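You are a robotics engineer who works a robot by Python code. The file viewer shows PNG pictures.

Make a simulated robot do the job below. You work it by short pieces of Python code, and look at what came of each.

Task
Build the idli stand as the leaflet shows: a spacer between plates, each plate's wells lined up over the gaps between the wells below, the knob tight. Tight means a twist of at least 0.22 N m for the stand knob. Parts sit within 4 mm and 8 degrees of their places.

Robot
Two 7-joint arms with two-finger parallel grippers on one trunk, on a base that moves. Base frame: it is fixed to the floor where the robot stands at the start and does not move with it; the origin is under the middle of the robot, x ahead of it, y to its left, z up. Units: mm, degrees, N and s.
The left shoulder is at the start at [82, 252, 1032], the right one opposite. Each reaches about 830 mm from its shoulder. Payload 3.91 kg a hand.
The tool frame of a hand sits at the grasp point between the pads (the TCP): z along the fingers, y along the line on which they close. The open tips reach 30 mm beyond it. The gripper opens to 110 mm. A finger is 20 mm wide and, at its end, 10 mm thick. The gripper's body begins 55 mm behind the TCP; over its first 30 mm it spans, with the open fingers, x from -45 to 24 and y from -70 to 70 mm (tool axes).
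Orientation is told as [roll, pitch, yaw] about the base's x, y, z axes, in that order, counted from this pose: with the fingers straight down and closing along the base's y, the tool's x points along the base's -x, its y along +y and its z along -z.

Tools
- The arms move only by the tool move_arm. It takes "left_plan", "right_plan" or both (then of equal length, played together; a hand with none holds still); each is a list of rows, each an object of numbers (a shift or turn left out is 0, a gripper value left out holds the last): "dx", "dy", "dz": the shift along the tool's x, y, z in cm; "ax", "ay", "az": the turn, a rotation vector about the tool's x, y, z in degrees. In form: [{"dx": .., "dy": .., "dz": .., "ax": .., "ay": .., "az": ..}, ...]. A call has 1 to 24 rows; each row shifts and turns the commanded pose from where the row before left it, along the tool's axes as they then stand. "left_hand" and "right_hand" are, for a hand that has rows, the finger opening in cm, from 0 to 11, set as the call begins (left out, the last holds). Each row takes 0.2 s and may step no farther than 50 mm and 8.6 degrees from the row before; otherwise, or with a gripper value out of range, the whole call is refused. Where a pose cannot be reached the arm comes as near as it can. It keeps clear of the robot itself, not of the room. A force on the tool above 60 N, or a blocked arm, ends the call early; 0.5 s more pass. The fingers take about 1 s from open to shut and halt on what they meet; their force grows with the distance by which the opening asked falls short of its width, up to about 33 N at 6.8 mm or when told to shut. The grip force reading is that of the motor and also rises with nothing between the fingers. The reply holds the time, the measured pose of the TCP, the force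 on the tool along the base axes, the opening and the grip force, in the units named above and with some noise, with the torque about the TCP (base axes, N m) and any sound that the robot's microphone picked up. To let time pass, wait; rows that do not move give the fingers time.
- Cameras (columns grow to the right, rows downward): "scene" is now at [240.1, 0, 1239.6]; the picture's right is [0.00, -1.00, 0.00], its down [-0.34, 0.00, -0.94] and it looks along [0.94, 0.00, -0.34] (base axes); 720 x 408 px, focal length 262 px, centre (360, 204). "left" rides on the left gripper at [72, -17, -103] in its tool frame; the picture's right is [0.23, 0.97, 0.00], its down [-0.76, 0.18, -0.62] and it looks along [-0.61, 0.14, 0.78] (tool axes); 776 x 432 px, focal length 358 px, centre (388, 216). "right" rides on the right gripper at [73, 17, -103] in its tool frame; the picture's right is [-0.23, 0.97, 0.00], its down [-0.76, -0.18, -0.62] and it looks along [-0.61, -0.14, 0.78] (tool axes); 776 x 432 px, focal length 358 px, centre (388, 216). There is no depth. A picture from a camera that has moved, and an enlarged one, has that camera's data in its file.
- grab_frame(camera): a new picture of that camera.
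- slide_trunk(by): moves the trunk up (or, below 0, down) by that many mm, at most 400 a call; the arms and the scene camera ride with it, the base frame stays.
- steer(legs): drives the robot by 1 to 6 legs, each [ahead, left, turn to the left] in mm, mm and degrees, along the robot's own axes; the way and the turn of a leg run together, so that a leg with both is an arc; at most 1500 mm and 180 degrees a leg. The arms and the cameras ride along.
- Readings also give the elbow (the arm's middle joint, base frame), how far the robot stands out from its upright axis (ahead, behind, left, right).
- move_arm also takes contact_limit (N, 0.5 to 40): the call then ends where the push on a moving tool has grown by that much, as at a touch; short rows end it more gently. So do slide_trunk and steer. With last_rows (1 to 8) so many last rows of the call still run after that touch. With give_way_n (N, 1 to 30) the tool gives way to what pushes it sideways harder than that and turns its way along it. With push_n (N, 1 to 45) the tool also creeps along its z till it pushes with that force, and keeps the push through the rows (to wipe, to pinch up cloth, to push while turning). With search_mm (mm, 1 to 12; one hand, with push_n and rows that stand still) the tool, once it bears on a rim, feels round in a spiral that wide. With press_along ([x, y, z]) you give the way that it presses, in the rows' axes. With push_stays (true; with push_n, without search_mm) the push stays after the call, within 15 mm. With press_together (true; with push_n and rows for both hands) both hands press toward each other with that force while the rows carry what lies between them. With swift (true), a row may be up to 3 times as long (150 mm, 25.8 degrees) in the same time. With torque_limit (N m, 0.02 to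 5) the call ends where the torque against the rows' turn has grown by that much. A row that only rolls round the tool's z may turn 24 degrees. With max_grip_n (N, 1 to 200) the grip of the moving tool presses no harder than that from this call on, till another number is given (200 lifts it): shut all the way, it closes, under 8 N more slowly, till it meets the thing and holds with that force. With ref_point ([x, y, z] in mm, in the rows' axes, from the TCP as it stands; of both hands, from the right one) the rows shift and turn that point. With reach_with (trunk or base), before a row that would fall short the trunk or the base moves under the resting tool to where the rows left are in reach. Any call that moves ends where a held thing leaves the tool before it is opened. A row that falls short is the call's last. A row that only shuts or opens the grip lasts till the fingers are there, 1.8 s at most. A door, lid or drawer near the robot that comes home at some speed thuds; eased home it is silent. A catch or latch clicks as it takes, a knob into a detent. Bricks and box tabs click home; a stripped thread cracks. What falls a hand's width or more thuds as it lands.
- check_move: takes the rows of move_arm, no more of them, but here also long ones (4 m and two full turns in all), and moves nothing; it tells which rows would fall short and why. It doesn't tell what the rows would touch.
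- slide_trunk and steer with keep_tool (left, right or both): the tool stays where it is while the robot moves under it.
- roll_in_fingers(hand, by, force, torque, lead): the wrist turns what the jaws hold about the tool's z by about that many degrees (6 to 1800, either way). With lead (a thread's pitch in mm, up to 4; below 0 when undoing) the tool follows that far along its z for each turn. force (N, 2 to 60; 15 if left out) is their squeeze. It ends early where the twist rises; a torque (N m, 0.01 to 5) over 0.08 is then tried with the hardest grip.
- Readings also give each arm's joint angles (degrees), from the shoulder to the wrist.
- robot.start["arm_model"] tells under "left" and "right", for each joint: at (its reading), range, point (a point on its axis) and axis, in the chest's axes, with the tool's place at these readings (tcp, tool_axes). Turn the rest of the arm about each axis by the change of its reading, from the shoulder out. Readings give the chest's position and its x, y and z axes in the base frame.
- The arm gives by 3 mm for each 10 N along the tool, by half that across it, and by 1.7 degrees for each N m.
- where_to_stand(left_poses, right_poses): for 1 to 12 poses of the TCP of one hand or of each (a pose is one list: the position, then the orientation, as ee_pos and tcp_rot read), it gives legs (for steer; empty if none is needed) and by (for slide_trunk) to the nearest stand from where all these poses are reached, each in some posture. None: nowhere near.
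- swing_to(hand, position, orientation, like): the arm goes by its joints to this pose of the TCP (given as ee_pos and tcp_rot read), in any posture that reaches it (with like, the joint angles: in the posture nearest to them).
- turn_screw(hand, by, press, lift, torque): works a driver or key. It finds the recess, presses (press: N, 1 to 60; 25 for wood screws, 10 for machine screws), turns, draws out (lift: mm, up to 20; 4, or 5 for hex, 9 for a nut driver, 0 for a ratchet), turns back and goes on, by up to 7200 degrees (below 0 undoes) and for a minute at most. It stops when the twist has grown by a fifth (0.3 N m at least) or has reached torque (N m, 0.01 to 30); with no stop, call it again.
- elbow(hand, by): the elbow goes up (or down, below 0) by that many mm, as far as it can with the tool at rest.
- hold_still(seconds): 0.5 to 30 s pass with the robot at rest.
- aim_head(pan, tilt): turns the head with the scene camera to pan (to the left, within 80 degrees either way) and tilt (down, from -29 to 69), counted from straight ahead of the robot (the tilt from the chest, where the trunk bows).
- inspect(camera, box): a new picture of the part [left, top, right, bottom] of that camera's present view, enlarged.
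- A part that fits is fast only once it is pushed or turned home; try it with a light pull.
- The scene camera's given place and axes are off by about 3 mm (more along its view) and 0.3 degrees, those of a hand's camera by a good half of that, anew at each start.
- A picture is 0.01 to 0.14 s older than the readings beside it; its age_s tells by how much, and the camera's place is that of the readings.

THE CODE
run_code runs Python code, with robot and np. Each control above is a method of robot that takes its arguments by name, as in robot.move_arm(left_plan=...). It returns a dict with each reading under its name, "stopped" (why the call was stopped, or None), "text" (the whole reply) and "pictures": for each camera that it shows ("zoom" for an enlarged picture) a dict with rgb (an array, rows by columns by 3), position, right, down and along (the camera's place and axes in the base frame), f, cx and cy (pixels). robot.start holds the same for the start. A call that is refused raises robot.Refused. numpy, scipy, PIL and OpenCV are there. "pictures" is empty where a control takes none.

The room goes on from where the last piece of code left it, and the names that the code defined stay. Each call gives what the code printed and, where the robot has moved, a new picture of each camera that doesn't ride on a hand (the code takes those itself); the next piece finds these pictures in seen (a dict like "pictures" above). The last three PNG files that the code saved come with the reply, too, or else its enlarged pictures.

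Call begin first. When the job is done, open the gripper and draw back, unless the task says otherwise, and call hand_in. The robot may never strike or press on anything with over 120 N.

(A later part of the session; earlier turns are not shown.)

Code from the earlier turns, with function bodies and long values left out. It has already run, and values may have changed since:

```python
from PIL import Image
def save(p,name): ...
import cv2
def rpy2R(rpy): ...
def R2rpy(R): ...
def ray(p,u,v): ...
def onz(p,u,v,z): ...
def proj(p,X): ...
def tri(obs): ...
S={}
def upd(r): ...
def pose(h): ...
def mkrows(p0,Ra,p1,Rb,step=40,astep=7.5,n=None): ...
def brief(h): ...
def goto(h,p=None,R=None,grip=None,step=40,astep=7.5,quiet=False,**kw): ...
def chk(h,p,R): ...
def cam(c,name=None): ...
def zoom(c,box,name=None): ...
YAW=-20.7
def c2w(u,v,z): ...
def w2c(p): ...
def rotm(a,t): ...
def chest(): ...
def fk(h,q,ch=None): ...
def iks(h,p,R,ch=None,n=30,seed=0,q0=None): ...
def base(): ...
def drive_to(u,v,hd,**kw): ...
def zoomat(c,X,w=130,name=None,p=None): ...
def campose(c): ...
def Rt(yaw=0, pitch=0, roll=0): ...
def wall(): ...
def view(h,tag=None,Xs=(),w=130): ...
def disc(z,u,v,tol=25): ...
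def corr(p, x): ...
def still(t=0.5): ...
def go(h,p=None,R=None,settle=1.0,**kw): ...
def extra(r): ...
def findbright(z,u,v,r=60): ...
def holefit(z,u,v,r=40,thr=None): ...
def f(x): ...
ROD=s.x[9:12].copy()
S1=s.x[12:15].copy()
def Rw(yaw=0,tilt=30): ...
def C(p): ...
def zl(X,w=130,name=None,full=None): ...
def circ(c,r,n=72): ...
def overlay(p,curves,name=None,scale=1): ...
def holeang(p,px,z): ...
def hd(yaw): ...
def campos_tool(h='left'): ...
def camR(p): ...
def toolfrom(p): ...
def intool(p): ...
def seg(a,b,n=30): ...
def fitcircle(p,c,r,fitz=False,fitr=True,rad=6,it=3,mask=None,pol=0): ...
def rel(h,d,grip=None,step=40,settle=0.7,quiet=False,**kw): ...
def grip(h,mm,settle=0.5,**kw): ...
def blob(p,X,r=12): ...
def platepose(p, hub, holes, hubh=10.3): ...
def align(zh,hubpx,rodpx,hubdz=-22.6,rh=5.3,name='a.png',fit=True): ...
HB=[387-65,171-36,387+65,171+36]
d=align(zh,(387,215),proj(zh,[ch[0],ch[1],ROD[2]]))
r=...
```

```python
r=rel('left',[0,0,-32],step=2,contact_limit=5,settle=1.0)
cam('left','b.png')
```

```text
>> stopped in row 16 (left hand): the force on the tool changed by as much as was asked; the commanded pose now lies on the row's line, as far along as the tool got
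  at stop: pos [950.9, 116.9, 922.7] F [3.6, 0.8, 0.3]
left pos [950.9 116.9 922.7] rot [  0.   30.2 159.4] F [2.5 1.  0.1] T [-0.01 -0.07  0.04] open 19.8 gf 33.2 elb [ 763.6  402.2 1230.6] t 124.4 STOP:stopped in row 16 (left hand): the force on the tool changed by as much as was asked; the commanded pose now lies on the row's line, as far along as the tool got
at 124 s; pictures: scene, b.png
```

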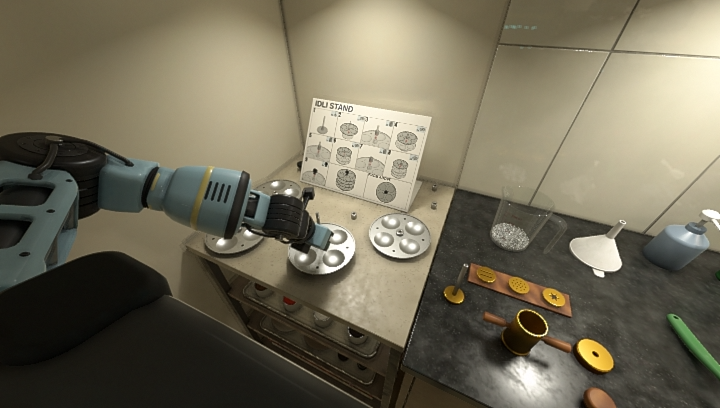

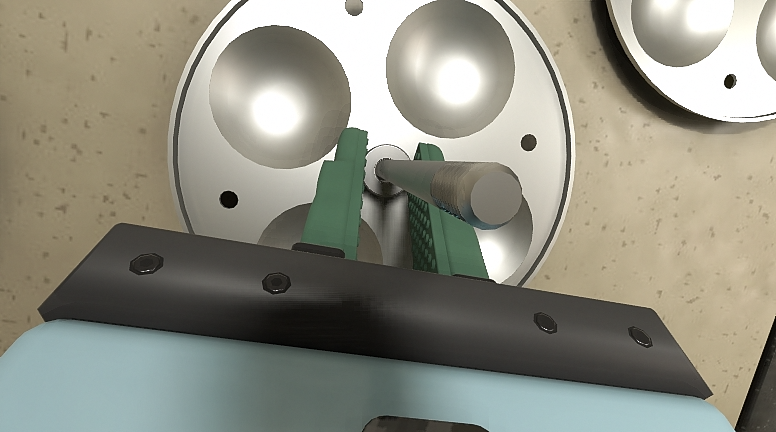

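```python
r=rel('left',[0.8,0.2,0],step=2,settle=1.0)
r=rel('left',[0,0,-6],step=0.5,contact_limit=5,settle=1.0)
cam('left','b.png')
```

```text
left pos [950.9 116.9 922.7] rot [  0.1  30.1 159.4] F [0.6 0.  0. ] T [ 0.02 -0.02  0.01] open 19.8 gf 33.8 elb [ 763.6  402.2 1230.6] t 125.8 
  >> stopped in row 6 (left hand): the force on the tool changed by as much as was asked; the commanded pose now lies on the row's line, as far along as the tool got
  at stop: pos [950.9, 116.9, 922.7] F [-0.3, 0.3, -0.1]
left pos [950.9 116.9 922.7] rot [  0.1  30.1 159.4] F [ 0.1  0.  -0.4] T [-0.02  0.02 -0.02] open 19.8 gf 32.5 elb [ 763.6  402.2 1230.6] t 128.6 STOP:stopped in row 6 (left hand): the force on the tool changed by as much as was asked; the commanded pose now lies on the row's line, as far along as the tool got
at 129 s; pictures: scene, b.png
```

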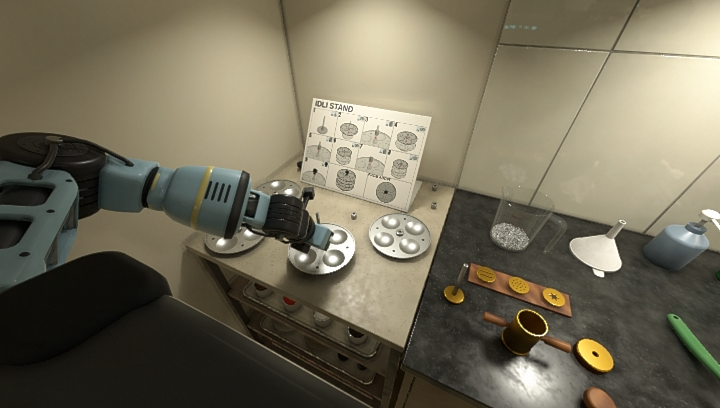

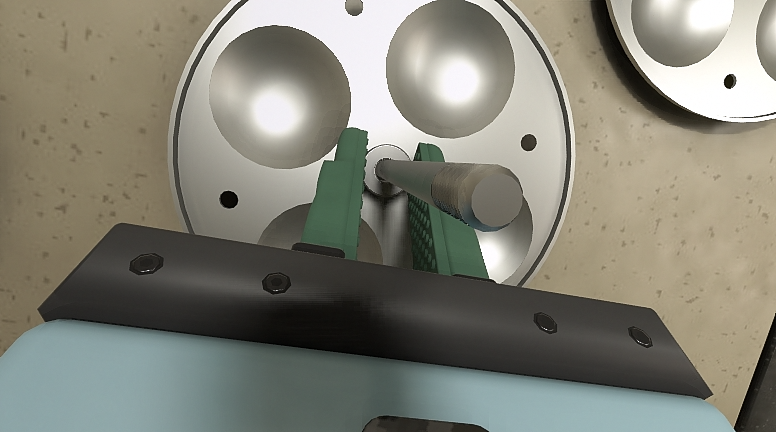

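```python
grip('left',38)
rel('left',[0,0,60],step=15,settle=0)
rel('left',[0,0,100],step=25,settle=1.0)
full=C(cam('left','a.png'))
zr=zl(ROD,130,'b.png')
```

```text
left pos [951.  116.9 922.8] rot [  0.1  30.1 159.4] F [0.1 0.3 0.3] T [ 0.    0.04 -0.02] open 37.8 gf 0.0 elb [ 763.6  402.2 1230.6] t 129.7 
left pos [951.3 117.6 983.9] rot [  0.   30.1 159.4] F [-0.3  0.3  0.3] T [ 0.02 -0.04  0.  ] open 37.8 gf 0.0 elb [ 751.5  419.8 1252.7] t 131.0 
left pos [ 950.4  116.4 1081.3] rot [  0.1  30.2 159.4] F [0.6 0.4 0.1] T [ 0.    0.   -0.01] open 37.8 gf 0.1 elb [ 737.   427.9 1288.3] t 133.4
at 133 s; pictures: scene, a.png, b.png
```

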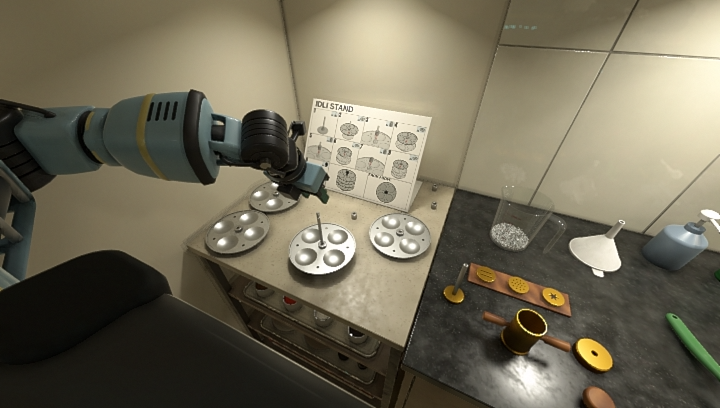

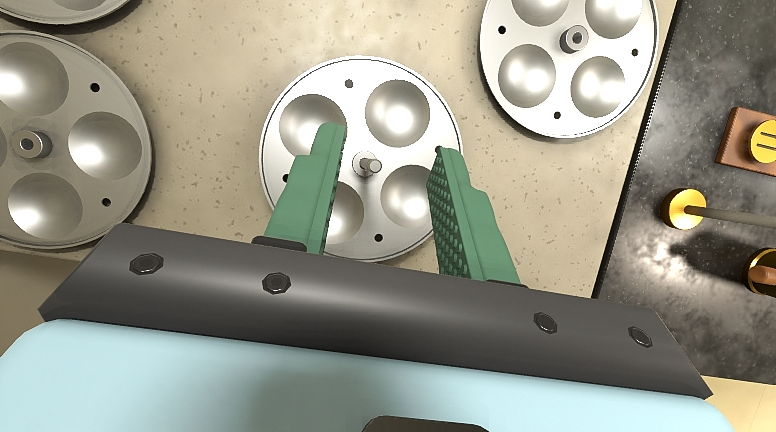

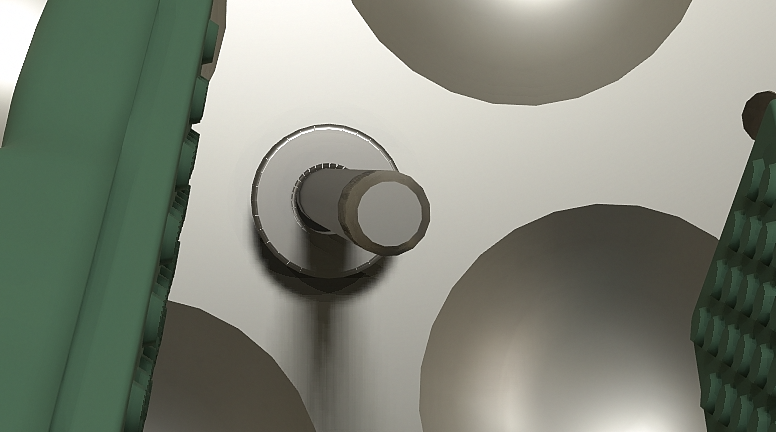

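```python
cr,r2,e2=fitcircle(zr,onz(zr,388,214,ROD[2]),2.9,rad=5);print('rod',cr);ROD=cr
yaw=-40
tgt=S1-9.5*hd(yaw);tgt[2]=895.5
go('left',[tgt[0],tgt[1],1075],Rw(yaw,30),settle=0,grip=34);wall()
go('left',tgt+[0,0,90],Rw(yaw,30),settle=0,step=25,contact_limit=6);wall()
cam('left','a.png');zoom('scene',[230,120,430,290],'c.png')
```

```text
rod [ 961.66  114.4  1011.26]
left pos [1105.2   53.6 1074.8] rot [  0.3  29.4 119.3] F [ 0.6  0.4 -0.2] T [ 0.05  0.   -0.02] open 33.9 gf 0.0 elb [ 807.4  311.7 1262.1] t 135.1 
  elbow cart [ -78.  411. 1262.] q [ 109.   43. -102.   64.  -70.   58.  -25.] out [694.0, 280.0, 527.0, 581.0] leftmost v 479
left pos [1102.9   54.5  984.9] rot [ -0.3  29.9 119. ] F [0.2 0.9 0. ] T [-0.01 -0.02 -0.04] open 33.9 gf 0.1 elb [ 811.7  307.9 1223.4] t 139.0 
  elbow cart [ -72.  409. 1223.] q [ 102.   42. -105.   63.  -70.   48.  -27.] out [691.0, 280.0, 525.0, 581.0] leftmost v 477
at 139 s; pictures: scene, a.png, c.png
```

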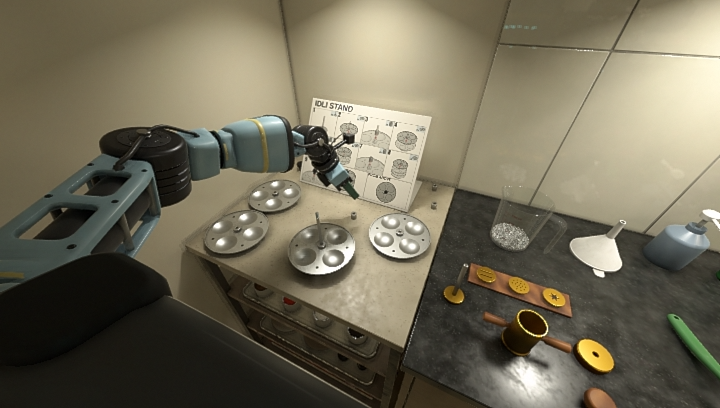

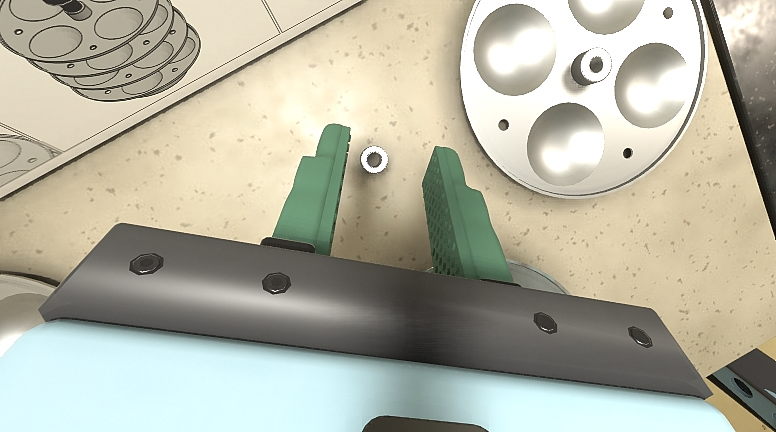

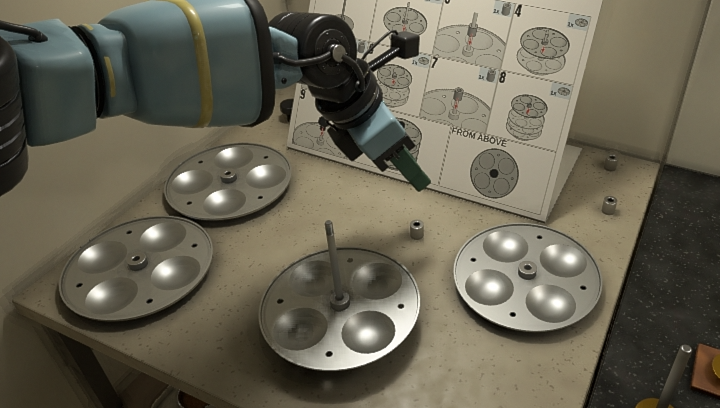

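```python
def locate(X,r,yaw,w=160,name=None,rad=14):
    z=zl(X,w)
    # coarse: search centre by ring-gradient score, then fine fit
    g=cv2.GaussianBlur(cv2.cvtColor(np.asarray(z['rgb']).astype(np.uint8),cv2.COLOR_RGB2GRAY).astype(np.float32),(0,0),1.5)
    t=np.linspace(0,2*np.pi,48,endpoint=False);e=np.c_[np.cos(t),np.sin(t),0*t]
    def samp(P): return cv2.remap(g,(P[...,0]-.5).astype(np.float32),(P[...,1]-.5).astype(np.float32),cv2.INTER_LINEAR,borderMode=cv2.BORDER_REPLICATE)
    dd=np.arange(-7,7.01,.25);G=np.array([[a,b,0] for a in dd for b in dd])+np.array(X)
    sc=0
    for rr in r:
        sc=sc+np.sqrt(np.abs(samp(proj(z,G[:,None]+(rr+.35)*e))-samp(proj(z,G[:,None]+(rr-.35)*e)))).mean(1)
    c=G[sc.argmax()]
    c,r1,er=fitcircle(z,c,r[0],rad=4)
    tp,_=toolfrom(z)
    print('centre',c,'r',round(r1,2),'err',round(er,2),'fwd',round((c-tp)@hd(yaw),2),'left',round((c-tp)@hd(yaw+90),2),'dz',round(c[2]-tp[2],1))
    if name: overlay(z,[circ(c,r1,36)],name)
    return c,tp,z
rel('left',[0,0,-60],step=10,contact_limit=6,settle=1.0)
c,tp,z=locate(S1,[8.9,4.8],yaw,name='a.png')
```

```text
left pos [1104.8   53.   926.3] rot [ -0.2  29.9 119.1] F [-0.4 -0.1 -1. ] T [ 0.02 -0.02 -0.03] open 33.9 gf 0.0 elb [ 810.7  292.3 1188. ] t 142.8 
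centre [1110.68   42.89  880.48] r 8.3 err 0.07 fwd 12.66 left -2.39 dz -44.2
at 143 s; pictures: scene, a.png
```

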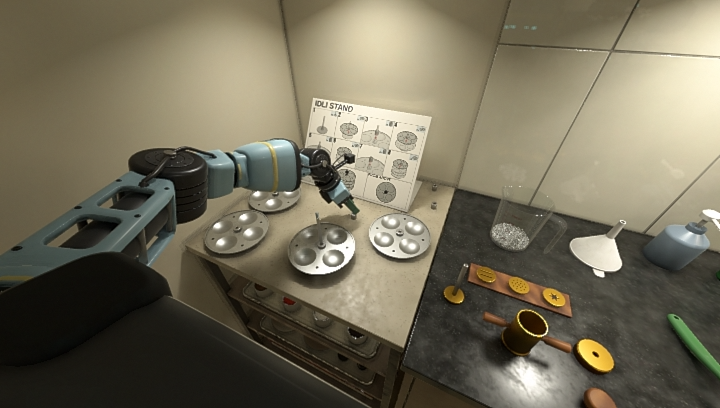

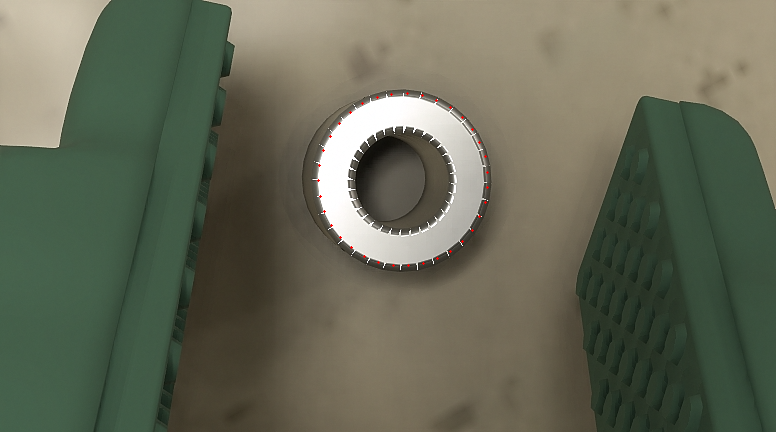

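```python
def corrvec(c,tp,yaw,fwd=9.5,left=-1.1):
    d=c-tp;return (d@hd(yaw)-fwd)*hd(yaw)+(d@hd(yaw+90)-left)*hd(yaw+90)
rel('left',corrvec(c,tp,yaw)+[0,0,-6],step=5,settle=0)
rel('left',[0,0,-23.2],step=3,contact_limit=4,settle=1.0)
c,tp,z=locate(c,[8.3,4.8],yaw,name='a.png')
if abs((c-tp)@hd(yaw)-9.5)<2.5 and abs((c-tp)@hd(yaw+90)+1.1)<2.5:
    grip('left',0)
    rel('left',[0,0,30],step=10,settle=1.0)
    zh=C(zoom('left',HB,'b.png'))
```

```text
left pos [1106.9   50.5  919.5] rot [ -0.2  29.9 119.1] F [0.2 0.5 0.1] T [-0.04 -0.03  0.02] open 33.9 gf 0.1 elb [ 810.7  287.8 1185.1] t 143.5 
left pos [1106.2   50.9  897.8] rot [ -0.2  29.9 119.1] F [-0.1 -0.2 -0.1] T [-0.02  0.03 -0.02] open 33.9 gf 0.1 elb [ 808.4  280.2 1171.9] t 146.5 
centre [1111.13   43.61  880.48] r 8.2 err 0.03 fwd 9.92 left -1.51 dz -18.2
left pos [1106.3   50.9  897.8] rot [ -0.2  29.9 119.1] F [0.5 0.1 0. ] T [-0.01 -0.01  0.02] open 15.8 gf 33.4 elb [ 808.4  280.2 1171.9] t 147.8 
left pos [1106.3   51.3  928.2] rot [ -0.2  30.  119.1] F [-0.2  0.6 -0.3] T [ 0.02  0.   -0.01] open 15.8 gf 33.2 elb [ 810.1  290.6 1189.4] t 149.9
at 150 s; pictures: scene, a.png, b.png
```

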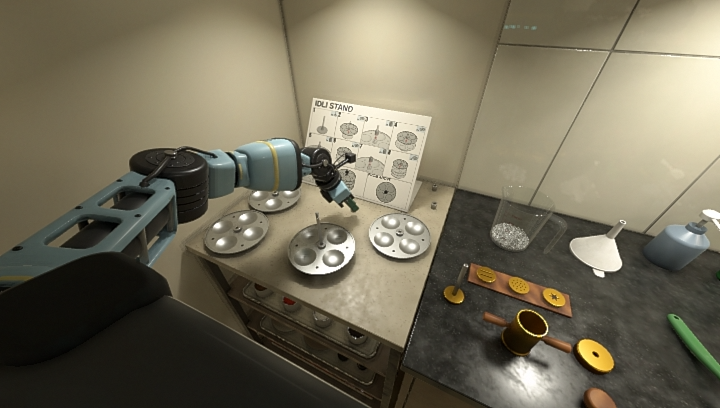

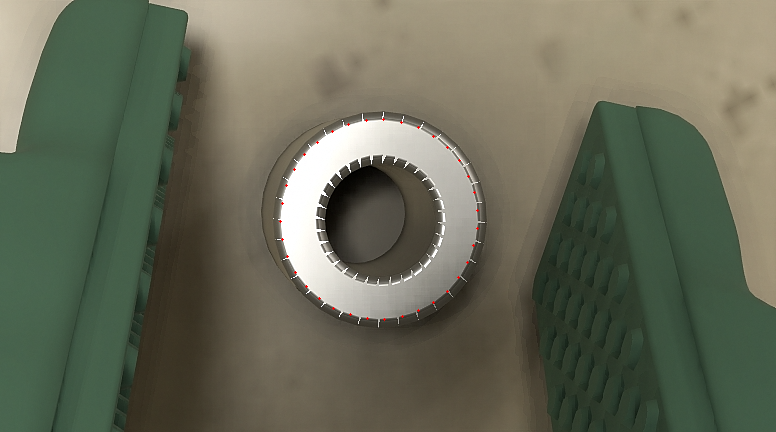

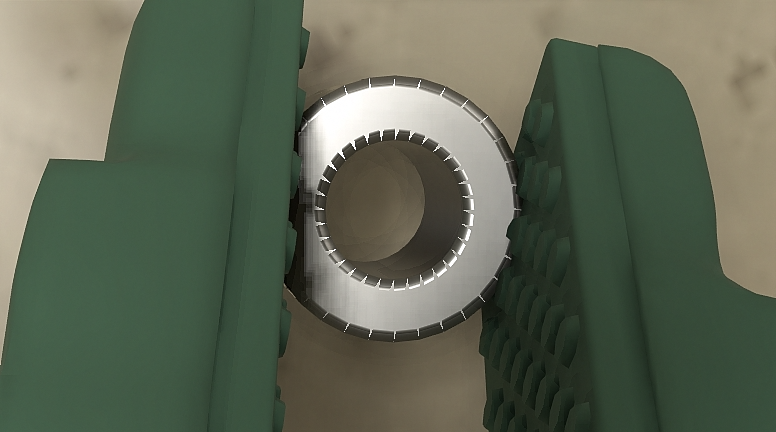

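```python
def over_rod(ztcp,yaw=0,zsafe=1085,fwd=9.6,left=-1.2):
    p,R=pose('left')
    if p[2]<zsafe-3: rel('left',[0,0,zsafe-p[2]],step=30,settle=0,quiet=True)
    t=ROD-fwd*hd(yaw)-left*hd(yaw+90)
    go('left',[t[0],t[1],zsafe],Rw(yaw,30),step=25,astep=6,settle=0.5)
    go('left',[t[0],t[1],ztcp],Rw(yaw,30),step=8,settle=1.0)
    return C(zoom('left',HB,'b.png'))
zh=over_rod(1058)
tp,_=toolfrom(zh);print(tp)
q=np.asarray(zh['rgb']).astype(float);Image.fromarray((255*(q/255)**0.55).astype(np.uint8)).save('b.png')
```

```text
left pos [ 955.   120.8 1084.2] rot [  0.2  30.7 158.9] F [-0.7  0.2  0. ] T [-0.01  0.    0.01] open 15.8 gf 32.7 elb [ 733.8  431.6 1295.2] t 154.0 
left pos [ 951.9  117.8 1057.9] rot [  0.1  29.6 159.5] F [ 0.  -0.4 -0.6] T [ 0.03 -0.01  0.  ] open 15.8 gf 33.1 elb [ 738.9  423.4 1284.6] t 156.4 
[ 952.49  120.93 1058.52]
at 156 s; pictures: scene, b.png
```

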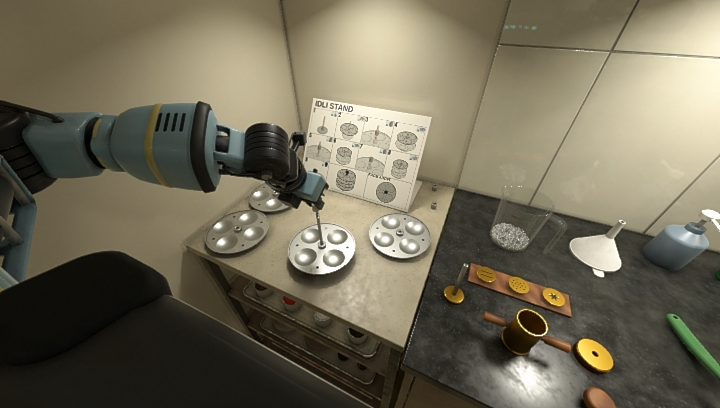

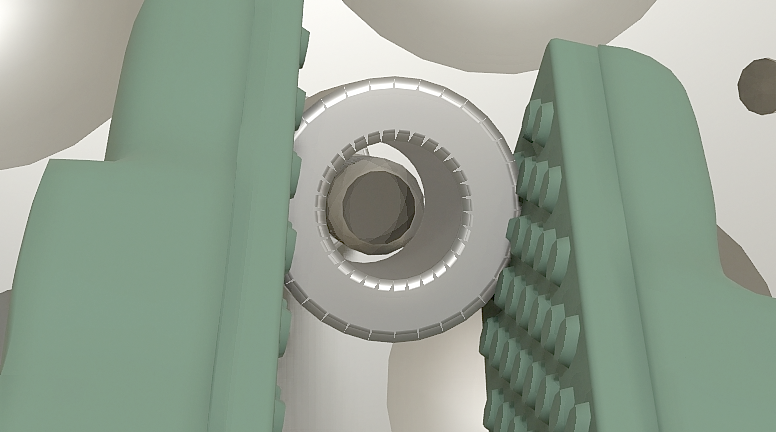

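```python
d=align(zh,(394,209),(378,206),hubdz=-17.3,rh=5.3)
tp,_=toolfrom(zh);ch=onz(zh,394,209,tp[2]-17.3);print('expected bore bottom px',proj(zh,ch-[0,0,19.4]))
rel('left',d+[0,0,-6],step=4,settle=1.0)
zh=C(zoom('left',HB))
tp,_=toolfrom(zh);ch=onz(zh,394,209,tp[2]-17.3)
d=align(zh,(394,209),proj(zh,[ch[0],ch[1],ROD[2]]),hubdz=-17.3,name='b.png')
```

```text
r 5.288690558545825 0.039293304239124804 2.941227467388281 0.01793152299152667
rod [ 960.09  114.78 1011.26] hub [ 961.42  117.03 1041.22] offset U,V -0.45 -2.57 hub top above rod 30.0
expected bore bottom px [362.82 198.64]
left pos [ 950.9  115.8 1052.4] rot [  0.1  29.6 159.5] F [ 0.3 -0.3 -0.9] T [ 0.01  0.01 -0.02] open 15.8 gf 33.1 elb [ 742.6  424.5 1280.3] t 158.0 
r 5.290662014960988 0.0406518882205682 2.9454351000350103 0.03207221304995622
rod [ 959.42  112.57 1011.26] hub [ 959.58  112.75 1035.36] offset U,V -0.09 -0.23 hub top above rod 24.1
at 158 s; pictures: scene, a.png, b.png
```

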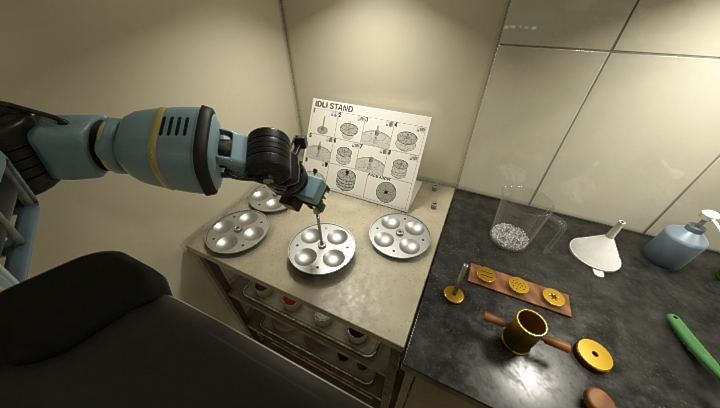

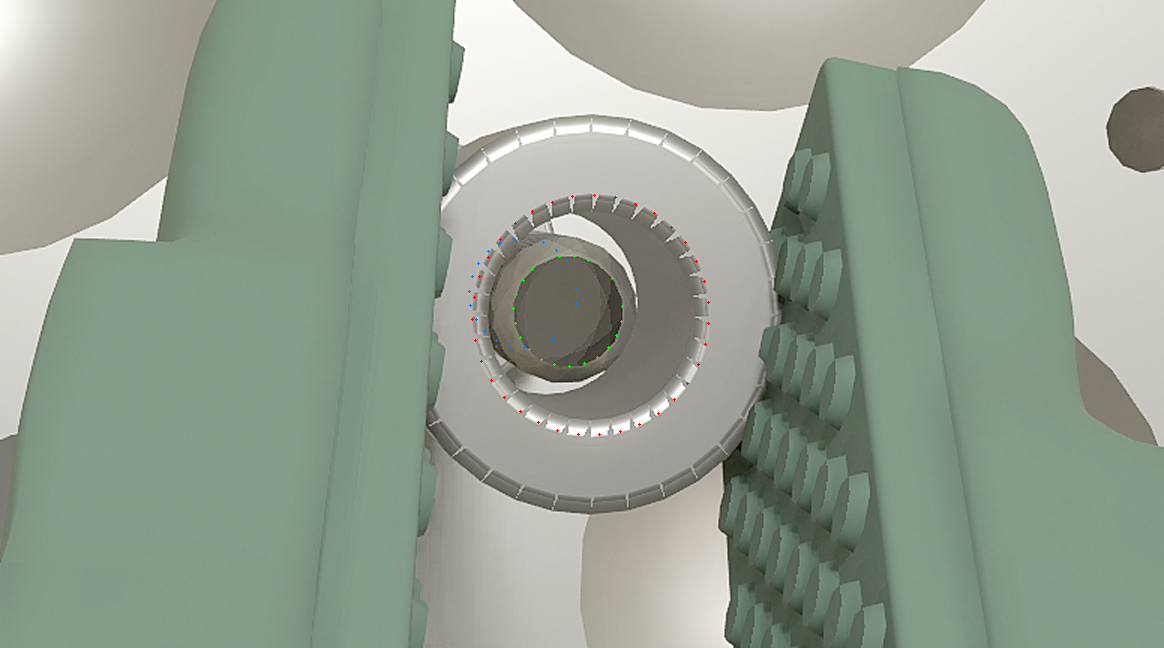

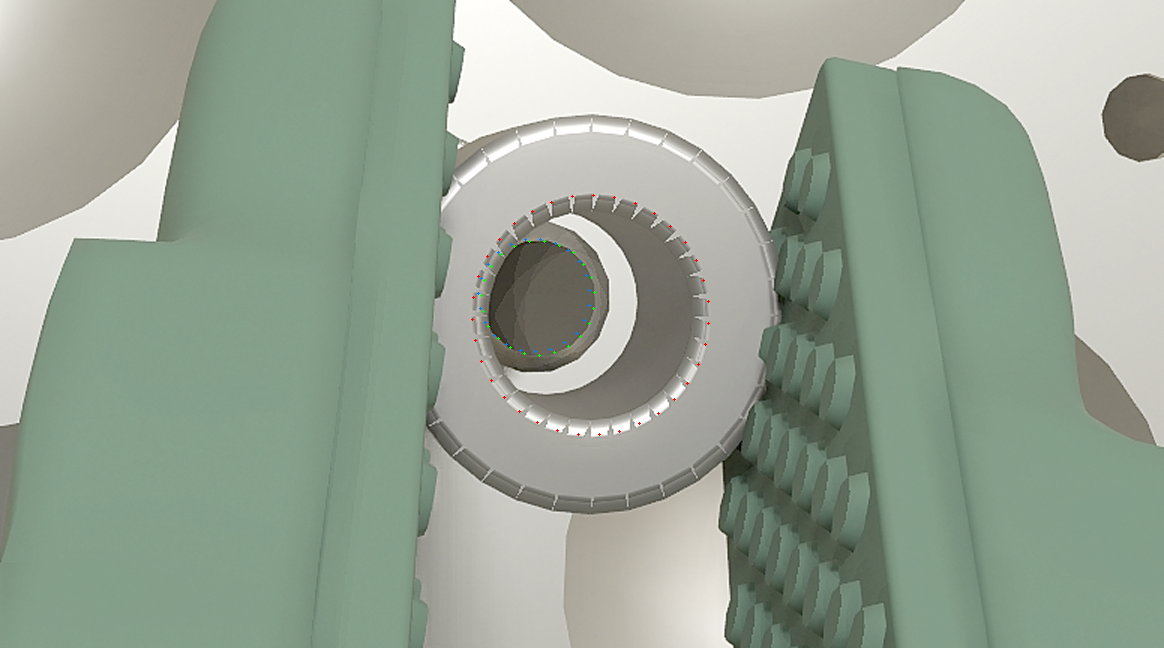

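```python
def thread_on(d,depth=26):
    r=rel('left',d+[0,0,-2],step=3,settle=0.5,contact_limit=3,quiet=True)
    r=rel('left',[0,0,-depth],step=2,contact_limit=3.5)
    return r
def lower_to(zseat):
    for k in range(8):
        z=pose('left')[0][2];F=np.array(S['left_ft_force'])
        if np.hypot(F[0],F[1])>1.6:
            rel('left',np.r_[F[:2]*0.3,0],step=2,settle=0.7)
        if z-zseat>14:
            r=rel('left',[0,0,-min(z-zseat-8,45)],step=4,contact_limit=5)
        else:
            r=rel('left',[0,0,-(z-zseat+6)],step=1,contact_limit=5,settle=1.0)
            if r['stopped'] and pose('left')[0][2]<zseat+3.5: return True
        if r['stopped'] and z-pose('left')[0][2]<2 and k>0: print('blocked');return False
    return False
r=thread_on(d)
if not r['stopped']:
    ok=lower_to(937);print(ok)
cam('left','a.png');zoom('scene',[260,180,400,290],'c.png')
```

```text
>> stopped in row 10 (left hand): the force on the tool changed by as much as was asked; the commanded pose now lies on the row's line, as far along as the tool got
  at stop: pos [949.7, 114.9, 1035.3] F [-0.1, 0.6, 0.2]
left pos [ 949.7  114.9 1035.3] rot [  0.   29.6 159.5] F [ 0.7  1.2 -0.2] T [0.01 0.   0.02] open 15.8 gf 33.1 elb [ 744.8  423.  1275.9] t 162.5 STOP:stopped in row 10 (left hand): the force on the tool changed by as much as was asked; the commanded pose now lies on the row's line, as far along as the tool got
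at 163 s; pictures: scene, a.png, c.png
```

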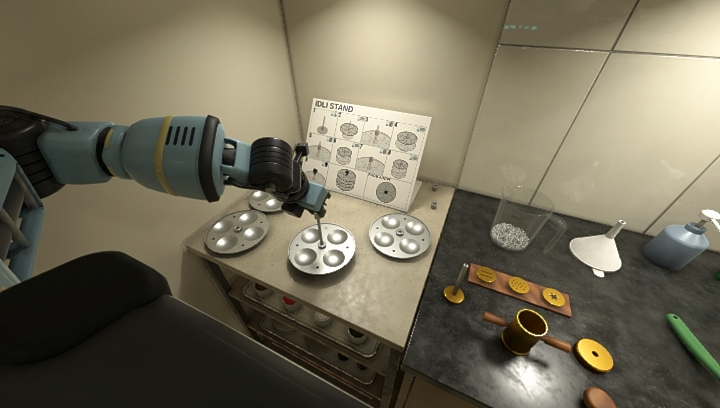

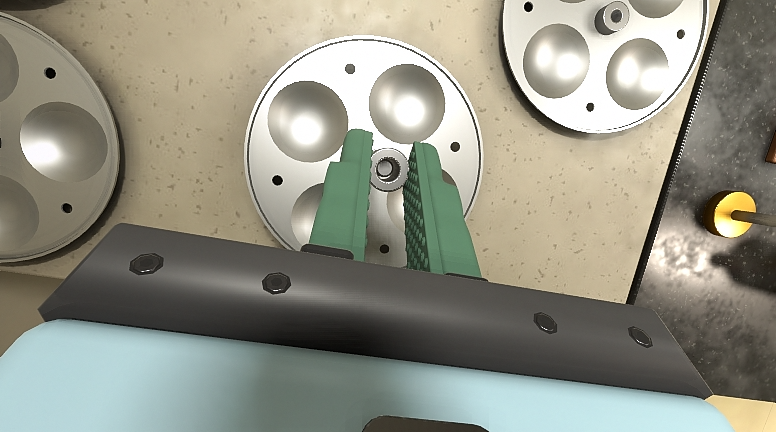

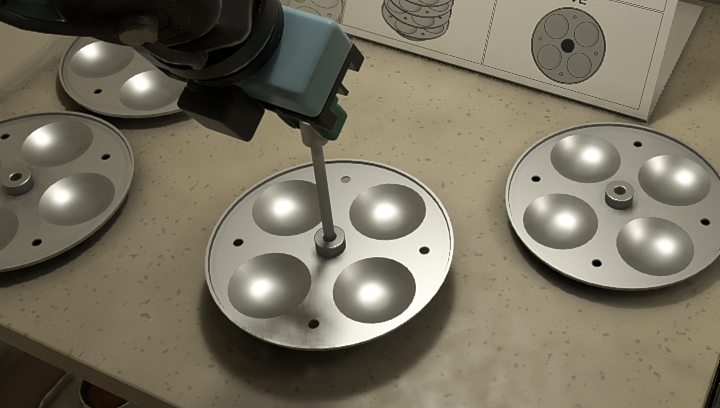

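```python
rel('left',[0.4,0.6,0],step=2,settle=0.7)
ok=lower_to(937);print(ok)
cam('left','a.png');zoom('scene',[260,180,400,290],'c.png')
```

```text
left pos [ 950.5  116.  1035.2] rot [  0.1  29.6 159.5] F [0.1 0.  1. ] T [-0.01 -0.02 -0.02] open 15.8 gf 33.0 elb [ 745.9  421.1 1274.9] t 163.7 
  >> stopped in row 2 (left hand): the force on the tool changed by as much as was asked; the commanded pose now lies on the row's line, as far along as the tool got
  at stop: pos [950.6, 116.0, 1035.0] F [0.8, -0.9, -0.8]
left pos [ 950.6  115.9 1035. ] rot [  0.1  29.6 159.5] F [ 0.6  0.5 -0.3] T [ 0.02 -0.03  0.02] open 15.8 gf 33.1 elb [ 743.8  425.1 1273.9] t 165.4 STOP:stopped in row 2 (left hand): the force on the tool changed by as much as was asked; the commanded pose now lies on the row's line, as far along as the tool got
left pos [950.7 115.6 988.9] rot [  0.1  29.6 159.5] F [-0.7  0.1  0.2] T [ 0.   -0.02  0.  ] open 15.8 gf 32.6 elb [ 751.5  418.1 1257.2] t 169.0 
left pos [950.1 116.  946.8] rot [  0.   29.7 159.5] F [0.6 0.2 0. ] T [ 0.01 -0.08  0.  ] open 15.8 gf 32.4 elb [ 758.6  406.6 1243.4] t 172.4 
  >> stopped in row 9 (left hand): the force on the tool changed by as much as was asked; the commanded pose now lies on the row's line, as far along as the tool got
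  at stop: pos [950.5, 115.9, 939.6] F [0.1, 0.4, 0.6]
left pos [950.5 115.9 939.6] rot [  0.   29.6 159.5] F [ 0.6  0.3 -0.5] T [0.03 0.   0.02] open 15.8 gf 32.9 elb [ 764.3  408.9 1238.5] t 175.6 STOP:stopped in row 9 (left hand): the force on the tool changed by as much as was asked; the commanded pose now lies on the row's line, as far along as the tool got
True
at 176 s; pictures: scene, a.png, c.png
```

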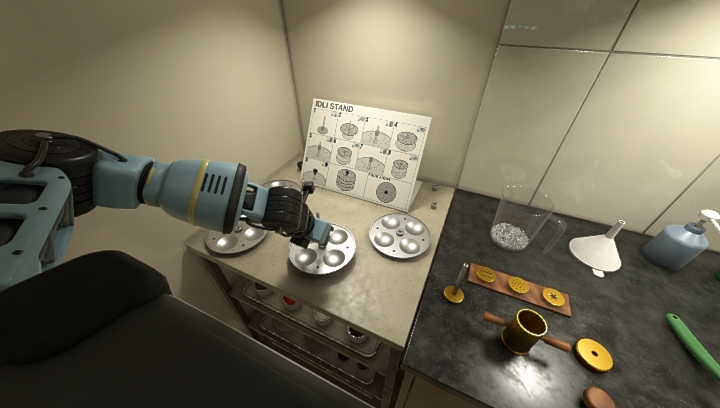

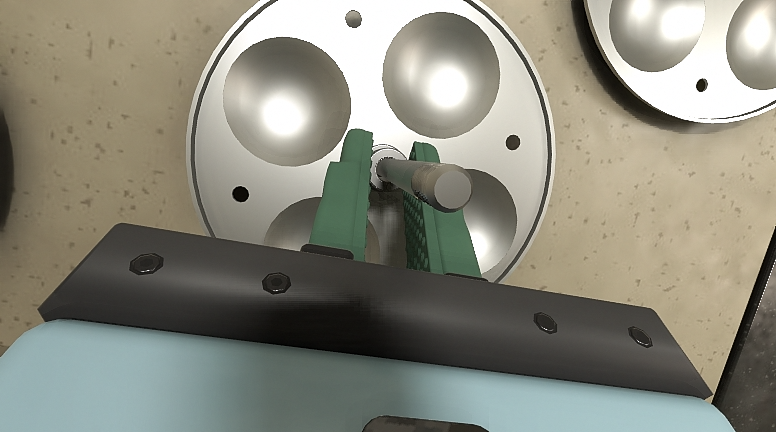

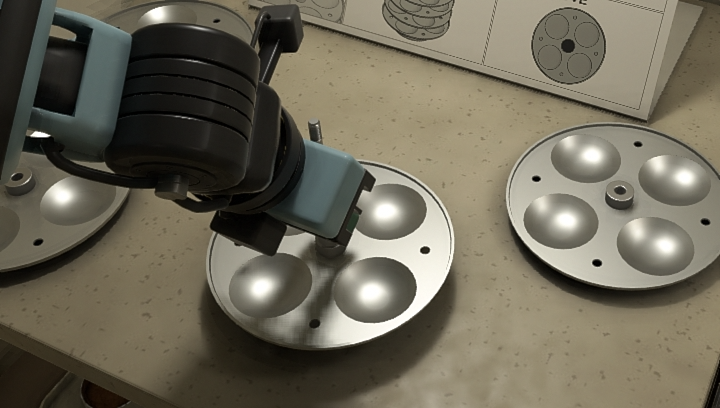

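```python
def release_up(op=36,ztop=1085):
    grip('left',op)
    z=pose('left')[0][2]
    rel('left',[0,0,min(50,ztop-z)],step=12,settle=0,quiet=True)
    z=pose('left')[0][2]
    rel('left',[0,0,max(ztop-z,0.1)],step=25,settle=1.0)
def findholes(p,c,zs,show=None):
    # search the hole angle by ring contrast; returns cart-frame angle mod 90
    g=cv2.GaussianBlur(cv2.cvtColor(np.asarray(p['rgb']).astype(np.uint8),cv2.COLOR_RGB2GRAY).astype(np.float32),(0,0),0.7)
    t=np.linspace(0,2*np.pi,24,endpoint=False);e=np.c_[np.cos(t),np.sin(t),0*t]
    def samp(P): return cv2.remap(g,(P[...,0]-.5).astype(np.float32),(P[...,1]-.5).astype(np.float32),cv2.INTER_LINEAR,borderMode=cv2.BORDER_REPLICATE)
    an=np.arange(0,360,.25);G=np.array([[c[0],c[1],zs]+67.7*hd(a) for a in an])
    a_=samp(proj(p,G[:,None]+2.2*e));b_=samp(proj(p,G[:,None]+5*e));D=b_-a_
    sc=np.abs(np.median(D,axis=1))/(b_.mean(1)+30);sc=sc.reshape(4,-1).sum(0)
    from scipy.ndimage import gaussian_filter1d
    sc=gaussian_filter1d(sc,4,mode='wrap');a=(an[sc.argmax()]+45)%90-45
    if show: overlay(p,[circ([c[0],c[1],zs]+67.7*hd(a+90*k),3.6,16) for k in range(4)],show)
    return a
release_up()
full=C(cam('left'));zr=zl(ROD,130)
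cr,tp,z=locate(ROD,[2.95],0,w=130);ROD=(ROD+cr)/2
print('plate1 angle',findholes(full,cr,890,'a.png'))
Cc=np.array([1019.,378,882.3]);yaw=0
tgt=Cc-9.5*hd(yaw);tgt[2]=904.5
go('left',[tgt[0],tgt[1],1075],Rw(yaw,30),settle=0,step=25);wall()
go('left',tgt+[0,0,70],Rw(yaw,30),step=20);wall()
full=C(cam('left','b.png'))
```

```text
left pos [950.6 116.  939.7] rot [  0.   29.6 159.7] F [-0.2  0.  -0.1] T [ 0.02 -0.01  0.  ] open 36.0 gf 0.0 elb [ 764.3  408.9 1238.5] t 176.7 
left pos [ 949.9  115.3 1085.8] rot [  0.   29.6 159.7] F [ 0.3  0.3 -0.2] T [ 0.04 -0.02  0.01] open 36.0 gf 0.1 elb [ 737.   429.1 1286.7] t 180.3 
centre [ 959.98  112.38 1011.26] r 2.93 err 0.02 fwd 10.99 left 0.63 dz -72.2
plate1 angle 22.25
left pos [1011.7  381.2 1074.5] rot [ -0.2  30.  159.1] F [-0.6 -0.2  0.1] T [-0.02  0.02  0.03] open 36.0 gf 0.0 elb [ 629.2  514.2 1239.6] t 183.0 
  elbow cart [-316.  537. 1240.] q [ 120.   91. -107.   94.  -92.   60.    4.] out [481.0, 280.0, 660.0, 581.0] leftmost v 612
left pos [1006.9  384.3  973.3] rot [ -0.2  30.  159.1] F [-0.3 -0.7  0. ] T [ 0.02 -0.01  0.  ] open 36.0 gf 0.1 elb [ 638.2  508.9 1234.2] t 185.5 
  elbow cart [-306.  535. 1234.] q [ 108.   88. -113.   92.  -93.   42.    4.] out [478.0, 280.0, 661.0, 581.0] leftmost v 613
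at 186 s; pictures: scene, a.png, b.png
```

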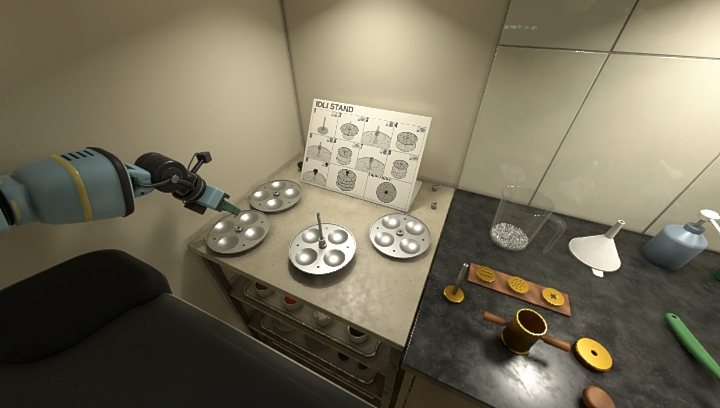

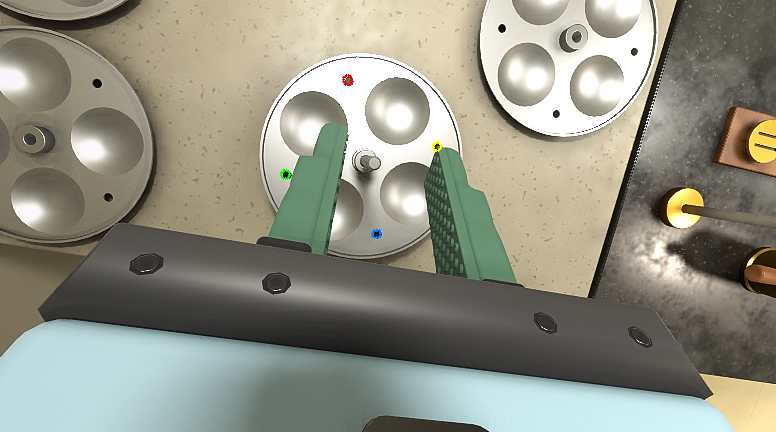

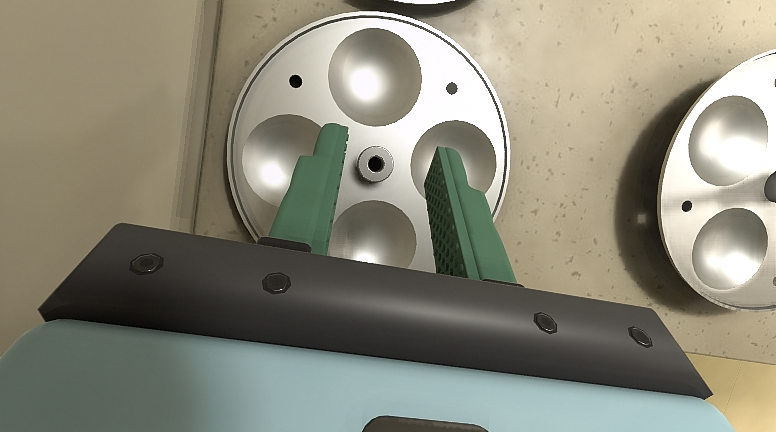

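```python
def pick_plate(c0,yaw):
    c,tp,z=locate(c0,[10.85,4.8],yaw)
    rel('left',corrvec(c,tp,yaw)+[0,0,917-pose('left')[0][2]],step=10,contact_limit=6,settle=1.0)
    c,tp,z=locate(c,[10.85,4.8],yaw)
    v=corrvec(c,tp,yaw)
    assert np.linalg.norm(v)<4
    rel('left',v+[0,0,-6],step=3,settle=0,quiet=True,contact_limit=4)
    r=rel('left',[0,0,-13],step=1.0,contact_limit=2.5)
    c,tp,z=locate(c,[10.85,4.8],yaw,name='a.png')
    assert r['stopped'] and abs(pose('left')[0][2]-904)<3.5 and np.linalg.norm(corrvec(c,tp,yaw))<2
    rel('left',[0,0,0.4],settle=0,quiet=True)
    grip('left',0)
    rel('left',[0,0,20],step=7,settle=1.0)
    return C(cam('left','b.png'))
full=pick_plate(Cc,0)
```

```text
centre [1020.22  378.74  882.3 ] r 10.9 err 0.06 fwd 11.05 left -1.85 dz -91.9
left pos [1010.   379.2  917.7] rot [  0.4  30.2 159.4] F [-0.1  0.8  0.3] T [0.01 0.01 0.02] open 36.0 gf 0.1 elb [ 661.7  498.4 1226.7] t 189.4 
centre [1018.15  379.38  882.3 ] r 10.89 err 0.06 fwd 8.54 left 1.06 dz -34.9
  >> stopped in row 10 (left hand): the force on the tool changed by as much as was asked; the commanded pose now lies on the row's line, as far along as the tool got
  at stop: pos [1010.7, 382.9, 904.1] F [-1.0, -0.1, -0.6]
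left pos [1010.7  382.9  904.1] rot [  0.4  30.2 159.4] F [0.7 0.5 0. ] T [-0.01  0.   -0.03] open 35.9 gf 0.0 elb [ 664.3  492.3 1224. ] t 193.6 STOP:stopped in row 10 (left hand): the force on the tool changed by as much as was asked; the commanded pose now lies on the row's line, as far along as the tool got
centre [1019.4   379.91  882.3 ] r 10.87 err 0.06 fwd 9.62 left -1.94 dz -21.8
left pos [1010.8  382.9  904.1] rot [  0.4  30.2 159.4] F [ 0.1 -0.1 -0.2] T [-0.06  0.03  0.  ] open 20.6 gf 32.6 elb [ 664.3  492.3 1224. ] t 195.0 
left pos [1011.9  381.8  924.8] rot [  0.4  30.2 159.4] F [ 0.3  0.6 -1. ] T [-0.02  0.06  0.03] open 20.6 gf 32.9 elb [ 661.4  496.  1224.7] t 197.6
at 198 s; pictures: scene, a.png, b.png
```

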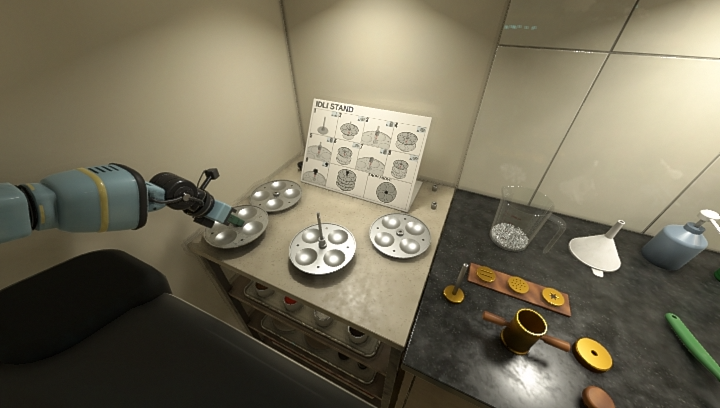

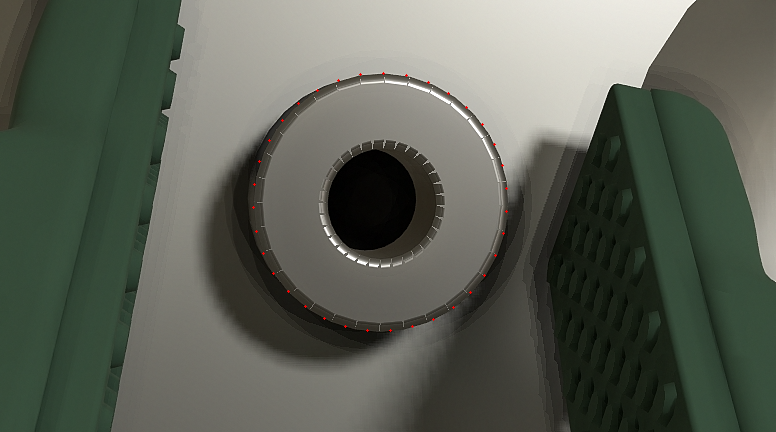

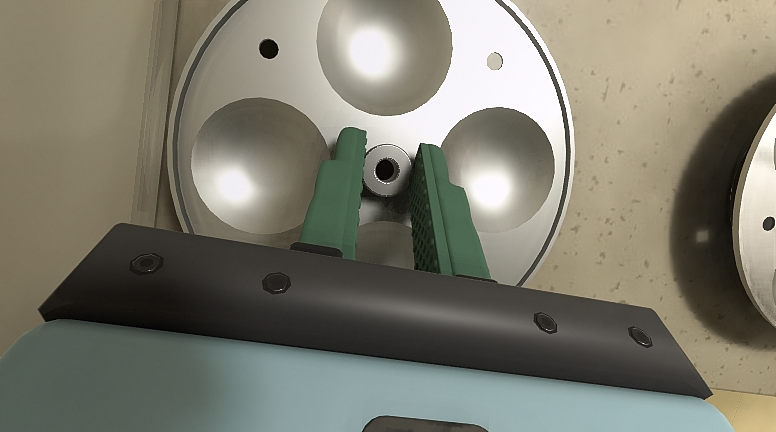

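```python
hub,n,ang=platepose(full,(387,170.5),[(268.8,49),(495,61.5)])
tp,tR=toolfrom(full);yaw_now=R2rpy(tR)[2]-180-YAW;print(findholes(full,hub,hub[2]-10.3),yaw_now)
yq=((22.2-45-ang+yaw_now)+45)%90-45;print('place yaw',yq)
zh=over_rod(1054,yaw=yq,zsafe=1082);wall()
q=np.asarray(zh['rgb']).astype(float);Image.fromarray((255*(q/255)**0.55).astype(np.uint8)).save('b.png')
cam('left','a.png')
```

```text
hub-tool [  8.68  -4.19 -22.14] normal leans U,V deg [0.81 0.66] ang -34.8 res 0.0
-34.5 0.020034541648765725
place yaw 11.999670116433343
left pos [ 949.2  114.2 1081.5] rot [ -0.1  29.9 171.4] F [ 0.   0.6 -0.6] T [ 0.    0.01 -0.02] open 20.6 gf 32.7 elb [ 749.4  416.2 1267. ] t 202.8 
left pos [ 954.   113.1 1053.9] rot [ -0.1  29.9 171.4] F [ 0.3 -0.7 -0.6] T [ 0.   -0.02  0.02] open 20.6 gf 32.9 elb [ 751.6  412.8 1258.7] t 204.9 
  elbow cart [-166.  486. 1259.] q [ 110.   63. -104.  118. -119.   72.   73.] out [517.0, 280.0, 607.0, 581.0] leftmost v 559
at 205 s; pictures: scene, b.png, a.png
```

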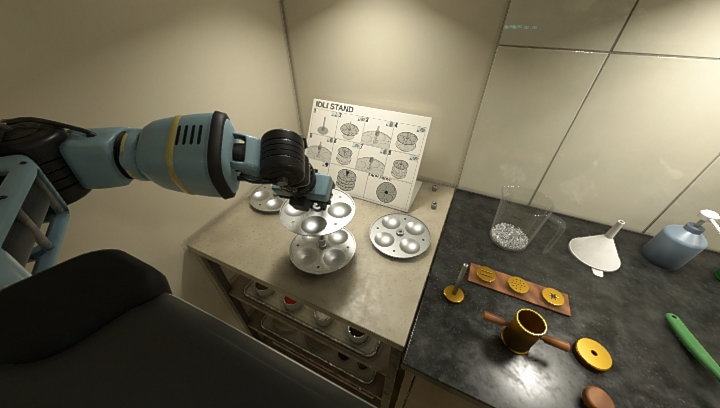

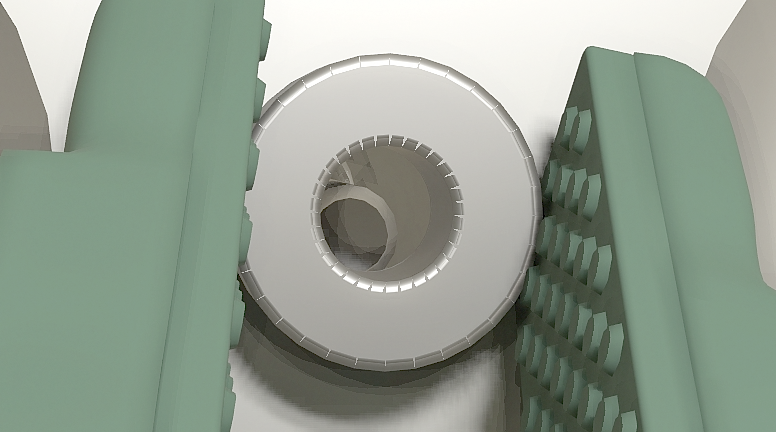

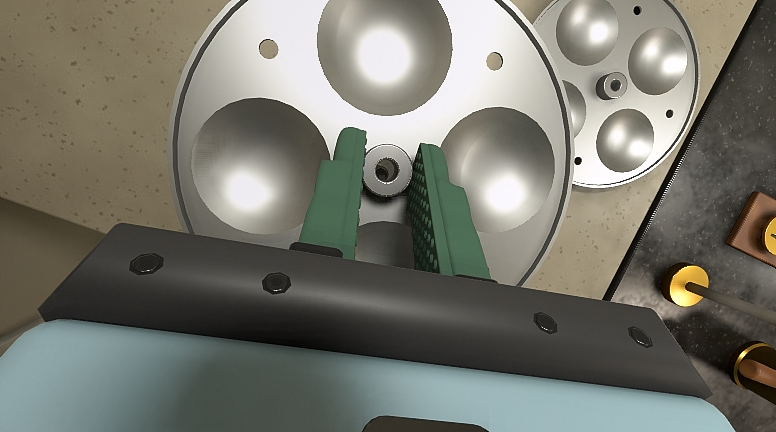

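```python
d=align(zh,(387,213),(349,235),hubdz=-22.2)
rel('left',d+[0,0,-4],step=3,settle=1.0)
zh=C(zoom('left',HB))
tp,_=toolfrom(zh);ch=onz(zh,387,213,tp[2]-22.2)
d=align(zh,(387,213),proj(zh,[ch[0],ch[1],ROD[2]]),hubdz=-22.2,name='b.png')
```

```text
r 5.355314879845864 0.031110506208212207 2.901276889046806 0.03658828908012457
rod [ 960.07  112.89 1011.26] hub [ 962.56  112.56 1031.65] offset U,V -2.44 -0.57 hub top above rod 20.4
left pos [ 950.5  114.5 1048.9] rot [ -0.1  29.9 171.4] F [ 0.7  0.1 -1.5] T [0.   0.03 0.03] open 20.6 gf 32.7 elb [ 752.4  415.5 1259. ] t 206.7 
r 5.35310220438768 0.029585750566709645 3.3085830390053945 0.10138781887149029
rod [ 958.96  114.06 1011.26] hub [ 958.83  114.07 1027.63] offset U,V 0.12 0.04 hub top above rod 16.4
at 207 s; pictures: scene, a.png, b.png
```

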